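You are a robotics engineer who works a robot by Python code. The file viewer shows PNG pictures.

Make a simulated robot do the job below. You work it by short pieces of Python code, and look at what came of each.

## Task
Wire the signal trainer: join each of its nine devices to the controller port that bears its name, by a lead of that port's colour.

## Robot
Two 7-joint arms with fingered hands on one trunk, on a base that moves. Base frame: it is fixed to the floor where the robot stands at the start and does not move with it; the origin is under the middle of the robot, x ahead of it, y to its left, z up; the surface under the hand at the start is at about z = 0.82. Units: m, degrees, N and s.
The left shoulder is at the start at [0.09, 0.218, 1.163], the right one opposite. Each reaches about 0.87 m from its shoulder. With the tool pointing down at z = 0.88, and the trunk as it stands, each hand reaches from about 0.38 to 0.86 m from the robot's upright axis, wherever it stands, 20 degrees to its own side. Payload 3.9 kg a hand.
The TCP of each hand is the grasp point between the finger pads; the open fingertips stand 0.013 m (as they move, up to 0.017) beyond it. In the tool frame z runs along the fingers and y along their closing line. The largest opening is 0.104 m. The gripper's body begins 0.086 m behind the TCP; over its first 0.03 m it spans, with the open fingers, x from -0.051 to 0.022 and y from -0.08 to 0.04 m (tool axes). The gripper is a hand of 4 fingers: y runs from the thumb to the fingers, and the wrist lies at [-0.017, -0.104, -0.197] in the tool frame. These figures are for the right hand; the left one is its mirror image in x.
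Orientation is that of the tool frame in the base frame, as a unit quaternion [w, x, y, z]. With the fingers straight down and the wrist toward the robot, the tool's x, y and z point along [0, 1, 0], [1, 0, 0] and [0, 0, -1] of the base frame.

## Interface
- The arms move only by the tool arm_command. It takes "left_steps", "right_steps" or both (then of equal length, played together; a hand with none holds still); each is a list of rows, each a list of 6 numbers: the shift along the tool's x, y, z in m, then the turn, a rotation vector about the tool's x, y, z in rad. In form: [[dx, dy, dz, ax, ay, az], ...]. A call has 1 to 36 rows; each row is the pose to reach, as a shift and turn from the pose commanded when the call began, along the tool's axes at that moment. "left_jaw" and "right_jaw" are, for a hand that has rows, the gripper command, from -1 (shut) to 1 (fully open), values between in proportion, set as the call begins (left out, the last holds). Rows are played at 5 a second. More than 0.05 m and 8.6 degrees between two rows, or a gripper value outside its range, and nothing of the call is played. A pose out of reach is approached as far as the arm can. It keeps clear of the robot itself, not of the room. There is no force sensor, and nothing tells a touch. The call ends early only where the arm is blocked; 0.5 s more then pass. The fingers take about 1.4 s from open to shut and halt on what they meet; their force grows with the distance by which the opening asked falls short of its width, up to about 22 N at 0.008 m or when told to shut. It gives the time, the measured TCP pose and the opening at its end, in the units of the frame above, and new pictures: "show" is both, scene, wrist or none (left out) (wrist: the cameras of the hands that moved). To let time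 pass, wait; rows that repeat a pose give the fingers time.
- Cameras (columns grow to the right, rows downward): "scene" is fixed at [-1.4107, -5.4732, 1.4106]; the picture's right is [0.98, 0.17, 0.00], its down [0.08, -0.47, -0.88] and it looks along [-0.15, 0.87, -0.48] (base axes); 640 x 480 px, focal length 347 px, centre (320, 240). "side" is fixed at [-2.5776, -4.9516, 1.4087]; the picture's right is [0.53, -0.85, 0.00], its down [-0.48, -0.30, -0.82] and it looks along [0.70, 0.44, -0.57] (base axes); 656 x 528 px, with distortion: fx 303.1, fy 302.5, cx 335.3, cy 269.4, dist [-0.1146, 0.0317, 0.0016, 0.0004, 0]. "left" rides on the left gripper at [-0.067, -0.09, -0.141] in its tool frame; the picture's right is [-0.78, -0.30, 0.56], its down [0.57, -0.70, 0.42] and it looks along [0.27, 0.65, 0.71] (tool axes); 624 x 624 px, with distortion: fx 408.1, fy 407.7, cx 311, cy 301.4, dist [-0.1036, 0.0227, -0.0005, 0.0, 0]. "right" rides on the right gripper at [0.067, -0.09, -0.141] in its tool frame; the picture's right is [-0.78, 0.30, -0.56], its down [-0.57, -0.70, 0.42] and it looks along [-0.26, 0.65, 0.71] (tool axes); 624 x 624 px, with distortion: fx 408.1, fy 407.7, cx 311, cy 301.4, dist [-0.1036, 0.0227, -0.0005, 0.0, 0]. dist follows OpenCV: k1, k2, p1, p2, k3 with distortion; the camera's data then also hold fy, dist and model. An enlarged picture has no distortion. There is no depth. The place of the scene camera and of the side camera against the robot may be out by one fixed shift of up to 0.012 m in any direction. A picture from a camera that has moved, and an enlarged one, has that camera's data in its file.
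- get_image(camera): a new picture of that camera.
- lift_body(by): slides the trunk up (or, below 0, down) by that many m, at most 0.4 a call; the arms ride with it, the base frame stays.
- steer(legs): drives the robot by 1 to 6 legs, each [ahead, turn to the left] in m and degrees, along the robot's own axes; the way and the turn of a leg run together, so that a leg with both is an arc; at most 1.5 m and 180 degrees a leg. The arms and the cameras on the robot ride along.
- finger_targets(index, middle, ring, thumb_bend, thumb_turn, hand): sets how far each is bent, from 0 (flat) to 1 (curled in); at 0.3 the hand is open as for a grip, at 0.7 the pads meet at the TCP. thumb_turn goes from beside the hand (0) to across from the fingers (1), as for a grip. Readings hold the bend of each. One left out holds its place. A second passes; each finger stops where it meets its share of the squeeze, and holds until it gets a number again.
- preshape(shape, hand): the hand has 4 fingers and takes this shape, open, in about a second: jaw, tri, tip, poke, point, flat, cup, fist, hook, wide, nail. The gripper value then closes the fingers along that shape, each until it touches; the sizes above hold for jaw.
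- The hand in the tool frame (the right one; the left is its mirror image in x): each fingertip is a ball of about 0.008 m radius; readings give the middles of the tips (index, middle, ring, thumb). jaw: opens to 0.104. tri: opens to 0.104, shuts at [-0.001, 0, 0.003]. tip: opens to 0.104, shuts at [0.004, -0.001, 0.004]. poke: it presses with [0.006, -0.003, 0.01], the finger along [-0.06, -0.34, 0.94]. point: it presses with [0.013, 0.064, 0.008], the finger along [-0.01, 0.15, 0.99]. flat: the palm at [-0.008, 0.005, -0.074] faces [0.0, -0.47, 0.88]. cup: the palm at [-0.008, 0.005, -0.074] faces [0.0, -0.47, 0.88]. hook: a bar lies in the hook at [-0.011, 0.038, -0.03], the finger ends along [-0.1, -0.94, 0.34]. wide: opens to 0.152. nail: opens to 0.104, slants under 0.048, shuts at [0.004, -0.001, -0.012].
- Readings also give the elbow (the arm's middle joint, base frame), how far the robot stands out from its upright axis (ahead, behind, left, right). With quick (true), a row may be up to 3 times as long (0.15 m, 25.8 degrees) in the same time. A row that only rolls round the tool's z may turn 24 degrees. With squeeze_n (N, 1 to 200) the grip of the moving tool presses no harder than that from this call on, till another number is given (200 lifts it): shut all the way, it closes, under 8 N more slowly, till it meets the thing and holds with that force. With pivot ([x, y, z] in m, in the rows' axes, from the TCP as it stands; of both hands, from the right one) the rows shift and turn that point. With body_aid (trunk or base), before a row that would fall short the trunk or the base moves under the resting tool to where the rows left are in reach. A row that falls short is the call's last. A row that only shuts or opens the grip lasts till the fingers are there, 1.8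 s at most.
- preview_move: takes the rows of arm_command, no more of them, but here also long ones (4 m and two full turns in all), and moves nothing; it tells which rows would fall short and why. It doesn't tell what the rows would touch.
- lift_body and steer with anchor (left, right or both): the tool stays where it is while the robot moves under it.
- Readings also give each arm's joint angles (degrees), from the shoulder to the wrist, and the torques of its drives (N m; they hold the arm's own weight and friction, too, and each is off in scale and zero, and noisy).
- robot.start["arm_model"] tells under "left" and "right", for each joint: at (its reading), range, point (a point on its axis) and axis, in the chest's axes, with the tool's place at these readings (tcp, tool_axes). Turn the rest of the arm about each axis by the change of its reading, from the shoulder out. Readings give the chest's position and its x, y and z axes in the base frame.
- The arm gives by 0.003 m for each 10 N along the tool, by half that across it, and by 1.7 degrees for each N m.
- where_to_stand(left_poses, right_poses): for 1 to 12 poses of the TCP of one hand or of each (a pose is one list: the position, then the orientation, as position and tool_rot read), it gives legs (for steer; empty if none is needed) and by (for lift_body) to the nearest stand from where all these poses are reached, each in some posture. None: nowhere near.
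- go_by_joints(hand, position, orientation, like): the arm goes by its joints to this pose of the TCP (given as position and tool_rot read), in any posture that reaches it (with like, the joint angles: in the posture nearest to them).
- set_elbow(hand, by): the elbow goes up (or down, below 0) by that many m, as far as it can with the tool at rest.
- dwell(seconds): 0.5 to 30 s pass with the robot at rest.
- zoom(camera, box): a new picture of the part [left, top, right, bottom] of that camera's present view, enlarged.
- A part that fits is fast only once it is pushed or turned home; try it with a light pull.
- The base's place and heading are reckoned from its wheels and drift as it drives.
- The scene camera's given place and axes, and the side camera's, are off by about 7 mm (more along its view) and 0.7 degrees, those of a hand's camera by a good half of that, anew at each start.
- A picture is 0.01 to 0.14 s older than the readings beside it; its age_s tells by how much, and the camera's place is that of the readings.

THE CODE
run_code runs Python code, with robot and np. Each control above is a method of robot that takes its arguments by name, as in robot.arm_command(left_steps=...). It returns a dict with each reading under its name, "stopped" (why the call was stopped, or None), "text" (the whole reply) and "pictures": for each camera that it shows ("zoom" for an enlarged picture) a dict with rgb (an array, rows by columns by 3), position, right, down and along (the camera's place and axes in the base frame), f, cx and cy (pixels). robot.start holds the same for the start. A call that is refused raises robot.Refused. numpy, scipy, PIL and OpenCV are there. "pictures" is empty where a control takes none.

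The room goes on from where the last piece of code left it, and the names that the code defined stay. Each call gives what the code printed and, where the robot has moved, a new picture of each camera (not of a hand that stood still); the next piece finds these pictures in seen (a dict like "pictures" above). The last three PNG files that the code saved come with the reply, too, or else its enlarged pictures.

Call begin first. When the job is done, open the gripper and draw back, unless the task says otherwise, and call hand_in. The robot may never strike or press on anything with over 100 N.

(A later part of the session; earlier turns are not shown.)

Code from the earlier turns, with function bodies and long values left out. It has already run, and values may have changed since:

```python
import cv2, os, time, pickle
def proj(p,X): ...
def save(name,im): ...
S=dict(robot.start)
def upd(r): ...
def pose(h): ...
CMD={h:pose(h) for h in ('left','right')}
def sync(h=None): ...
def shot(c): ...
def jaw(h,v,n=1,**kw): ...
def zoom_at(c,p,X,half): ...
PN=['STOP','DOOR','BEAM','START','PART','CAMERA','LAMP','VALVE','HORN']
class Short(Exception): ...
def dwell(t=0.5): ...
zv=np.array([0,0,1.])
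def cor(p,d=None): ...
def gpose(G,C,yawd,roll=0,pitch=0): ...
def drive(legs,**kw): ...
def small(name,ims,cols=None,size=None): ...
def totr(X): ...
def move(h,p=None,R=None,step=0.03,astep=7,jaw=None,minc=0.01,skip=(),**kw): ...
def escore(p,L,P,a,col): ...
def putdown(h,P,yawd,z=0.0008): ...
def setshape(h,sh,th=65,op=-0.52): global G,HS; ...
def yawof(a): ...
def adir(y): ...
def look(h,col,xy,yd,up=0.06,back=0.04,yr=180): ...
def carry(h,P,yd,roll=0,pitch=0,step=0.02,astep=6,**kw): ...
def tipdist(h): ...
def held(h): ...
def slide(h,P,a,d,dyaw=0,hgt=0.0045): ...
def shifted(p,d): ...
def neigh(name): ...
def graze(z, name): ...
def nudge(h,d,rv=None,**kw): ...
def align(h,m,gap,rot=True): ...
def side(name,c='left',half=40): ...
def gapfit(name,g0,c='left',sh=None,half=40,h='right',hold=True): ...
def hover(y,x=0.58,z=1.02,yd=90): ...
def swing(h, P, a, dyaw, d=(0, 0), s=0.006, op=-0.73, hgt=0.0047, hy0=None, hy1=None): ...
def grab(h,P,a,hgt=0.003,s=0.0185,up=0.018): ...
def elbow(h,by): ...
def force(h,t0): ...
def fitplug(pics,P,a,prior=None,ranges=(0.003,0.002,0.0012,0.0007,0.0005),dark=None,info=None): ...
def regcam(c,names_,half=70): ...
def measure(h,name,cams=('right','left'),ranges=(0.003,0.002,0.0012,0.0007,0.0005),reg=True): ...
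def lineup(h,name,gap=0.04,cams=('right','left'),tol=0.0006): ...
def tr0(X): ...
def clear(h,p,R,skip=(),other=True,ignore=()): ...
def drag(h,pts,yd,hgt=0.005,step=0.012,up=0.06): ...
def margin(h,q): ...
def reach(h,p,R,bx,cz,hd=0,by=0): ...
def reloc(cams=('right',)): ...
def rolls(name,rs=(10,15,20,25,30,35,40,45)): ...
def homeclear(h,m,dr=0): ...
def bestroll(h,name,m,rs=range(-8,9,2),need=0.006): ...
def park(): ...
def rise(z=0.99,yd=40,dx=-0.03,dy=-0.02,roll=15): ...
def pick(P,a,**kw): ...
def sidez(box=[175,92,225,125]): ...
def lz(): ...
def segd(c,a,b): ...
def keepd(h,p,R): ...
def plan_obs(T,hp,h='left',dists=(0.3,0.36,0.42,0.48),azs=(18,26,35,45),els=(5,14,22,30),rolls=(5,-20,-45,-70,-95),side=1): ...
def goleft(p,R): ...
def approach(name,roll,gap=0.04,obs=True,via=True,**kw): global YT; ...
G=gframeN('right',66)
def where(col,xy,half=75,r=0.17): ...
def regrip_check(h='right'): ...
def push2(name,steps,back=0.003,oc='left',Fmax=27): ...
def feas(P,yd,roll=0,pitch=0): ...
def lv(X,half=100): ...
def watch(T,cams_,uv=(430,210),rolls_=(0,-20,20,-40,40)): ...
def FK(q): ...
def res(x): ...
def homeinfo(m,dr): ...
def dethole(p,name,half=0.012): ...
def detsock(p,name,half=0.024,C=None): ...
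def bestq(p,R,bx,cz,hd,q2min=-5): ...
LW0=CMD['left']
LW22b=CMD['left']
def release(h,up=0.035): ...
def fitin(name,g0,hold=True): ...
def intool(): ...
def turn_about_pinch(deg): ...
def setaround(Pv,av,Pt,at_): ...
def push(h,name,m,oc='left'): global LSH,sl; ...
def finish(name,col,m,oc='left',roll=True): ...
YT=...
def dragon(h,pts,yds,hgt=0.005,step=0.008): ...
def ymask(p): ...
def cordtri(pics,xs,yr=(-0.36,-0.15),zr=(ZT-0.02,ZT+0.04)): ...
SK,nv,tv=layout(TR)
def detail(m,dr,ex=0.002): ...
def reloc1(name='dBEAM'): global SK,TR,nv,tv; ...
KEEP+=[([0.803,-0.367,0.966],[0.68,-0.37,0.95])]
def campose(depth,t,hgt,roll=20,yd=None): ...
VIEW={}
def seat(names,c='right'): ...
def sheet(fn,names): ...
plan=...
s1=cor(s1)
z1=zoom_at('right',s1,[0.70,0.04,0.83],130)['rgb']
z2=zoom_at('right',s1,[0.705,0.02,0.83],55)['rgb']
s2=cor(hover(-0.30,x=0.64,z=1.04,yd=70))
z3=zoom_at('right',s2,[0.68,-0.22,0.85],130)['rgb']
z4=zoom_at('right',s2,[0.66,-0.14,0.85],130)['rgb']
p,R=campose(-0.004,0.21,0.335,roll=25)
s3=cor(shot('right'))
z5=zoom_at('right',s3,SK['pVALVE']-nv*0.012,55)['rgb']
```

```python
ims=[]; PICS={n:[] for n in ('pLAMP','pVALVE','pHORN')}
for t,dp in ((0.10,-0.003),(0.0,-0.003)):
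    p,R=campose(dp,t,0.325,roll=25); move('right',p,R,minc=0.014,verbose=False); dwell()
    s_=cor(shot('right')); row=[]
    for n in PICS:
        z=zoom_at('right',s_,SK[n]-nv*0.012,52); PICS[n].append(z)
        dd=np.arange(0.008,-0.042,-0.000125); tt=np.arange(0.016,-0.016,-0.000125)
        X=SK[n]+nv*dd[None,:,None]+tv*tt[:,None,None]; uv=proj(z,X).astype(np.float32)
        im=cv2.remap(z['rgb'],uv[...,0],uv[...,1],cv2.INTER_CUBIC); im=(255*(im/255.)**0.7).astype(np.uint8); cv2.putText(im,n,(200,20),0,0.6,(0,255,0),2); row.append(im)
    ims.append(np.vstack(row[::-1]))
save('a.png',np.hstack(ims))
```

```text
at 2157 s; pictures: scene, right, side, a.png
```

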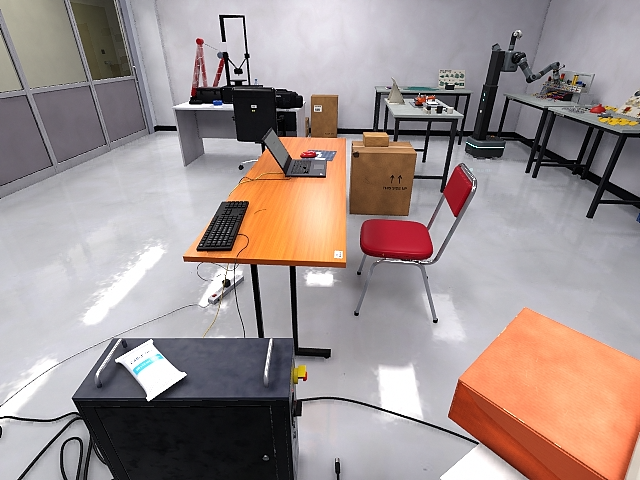

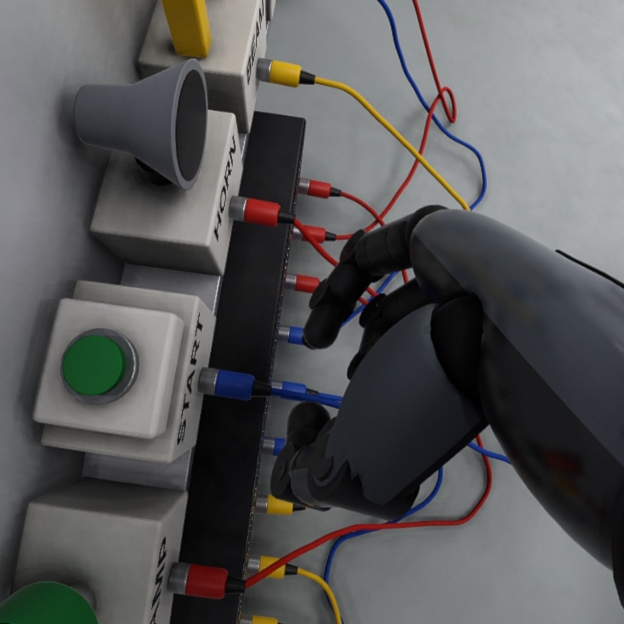

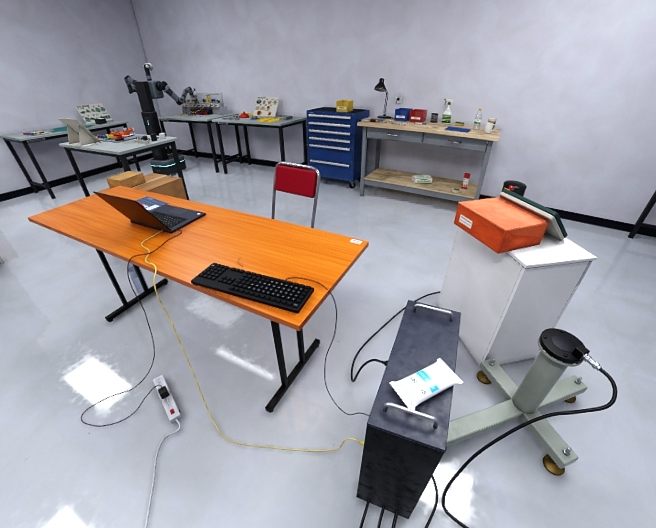

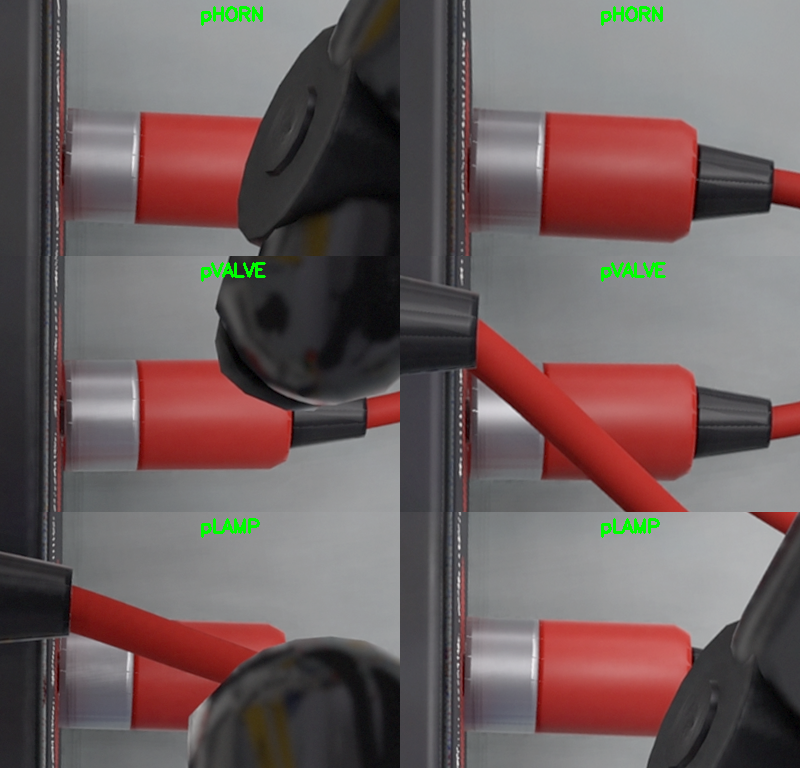

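```python
p,R=CMD['right']; move('right',p-nv*0.05+zv*0.02,R,verbose=False)
hover(-0.24,x=0.64,z=1.06,yd=65)
drive([[0,-12]]); drive([[-0.11,0]])
for h in ('right','left'):
    upd(robot.preshape(shape='jaw',hand=h)); sync(); jaw(h,1.0)
dwell(); print(S['right_width'],S['left_width'],pose('right')[0],pose('left')[0])
try:
    setattr(__import__('builtins'),'_x',0); move('right',*gpose(G,[0.47,-0.22,1.04],85),verbose=False)
except Short as e: print(str(e)[:160])
upd(robot.dwell(seconds=3))
s_=cor(shot('right')); sl_=cor(shot('left'))
small('a.png',[zoom_at('right',s_,SK['pBEAM']+zv*0.03-nv*0.05,170)['rgb'],zoom_at('right',s_,SK['pHORN']+zv*0.05-nv*0.02,170)['rgb']],size=620)
```

```text
base [0.1121, 0.0003, -0.2] None [0.1177, -0.0009, 1.2939]
base [0.0094, -0.0016, -0.4] None [0.0065, 0.0005, 1.2944]
0.1016 0.0947 [ 0.4681 -0.3428  1.0467] [0.3737 0.5705 1.1158]
at 2175 s; pictures: scene, right, left, side, a.png
```

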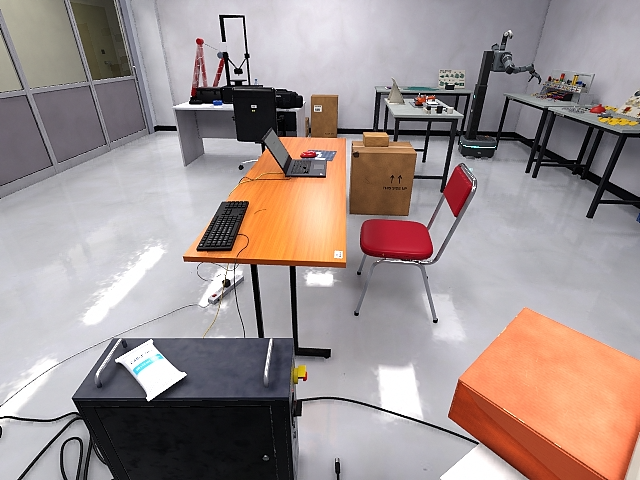

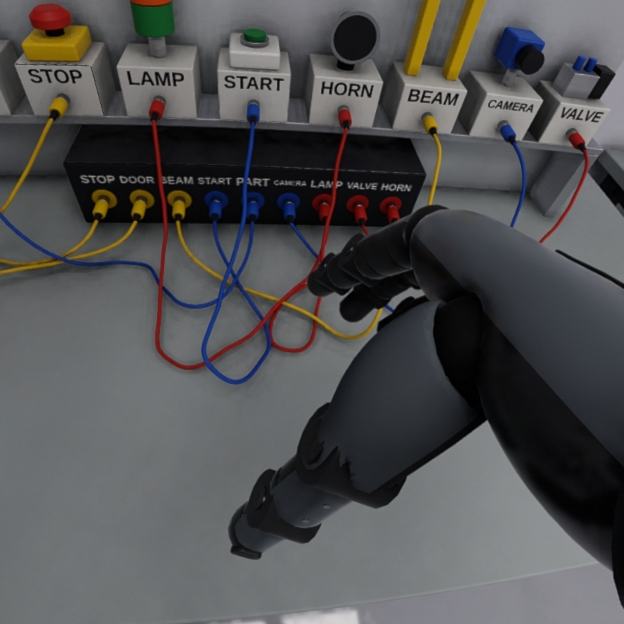

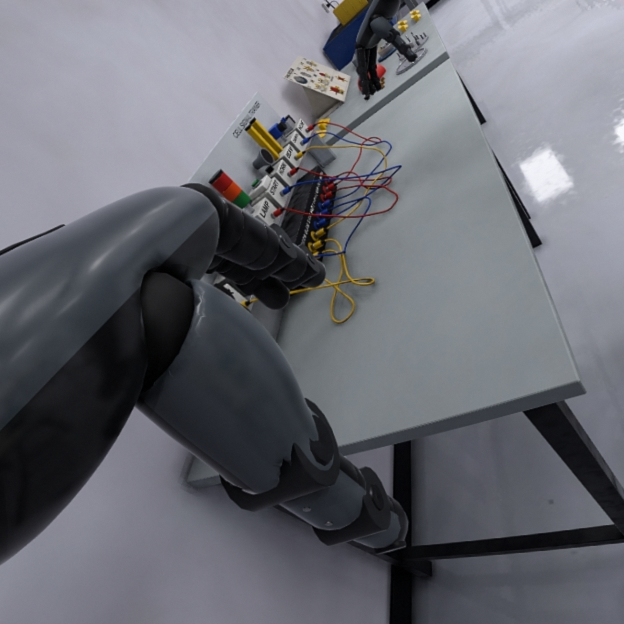

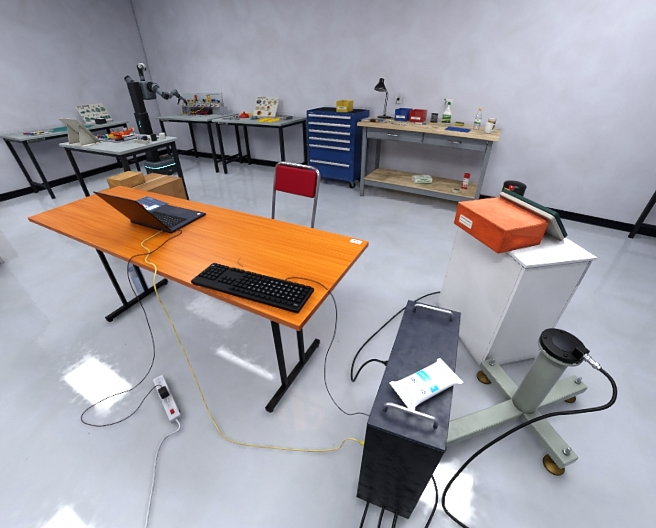

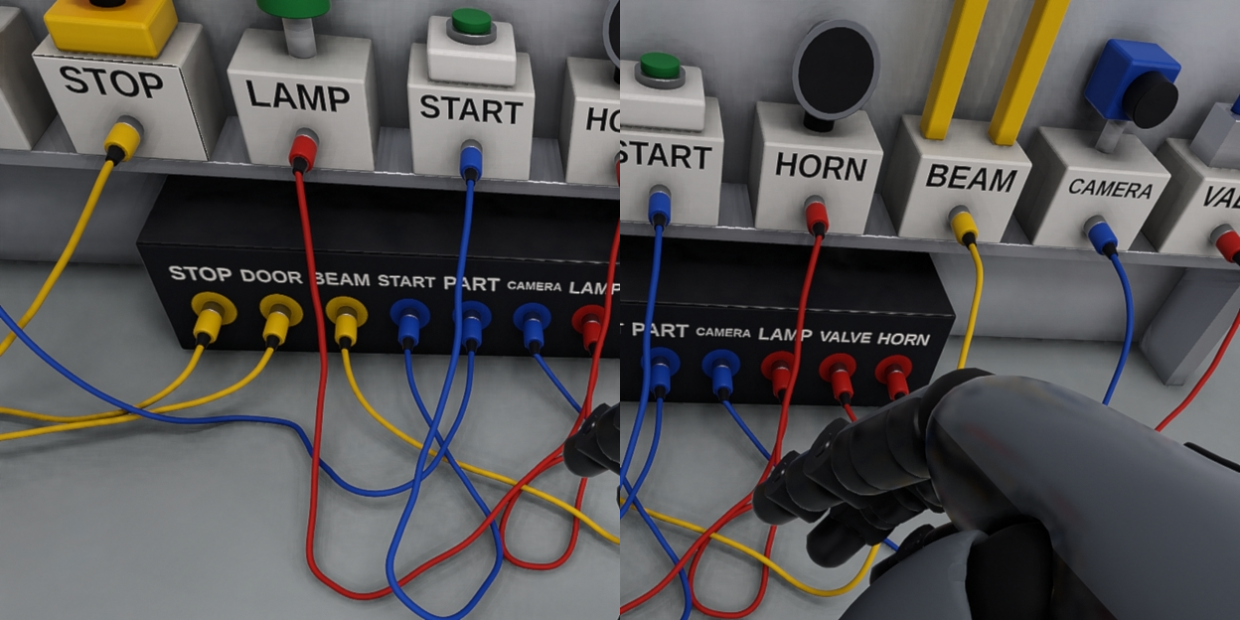

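Request:
hand_in()

```text
Handed in.
```

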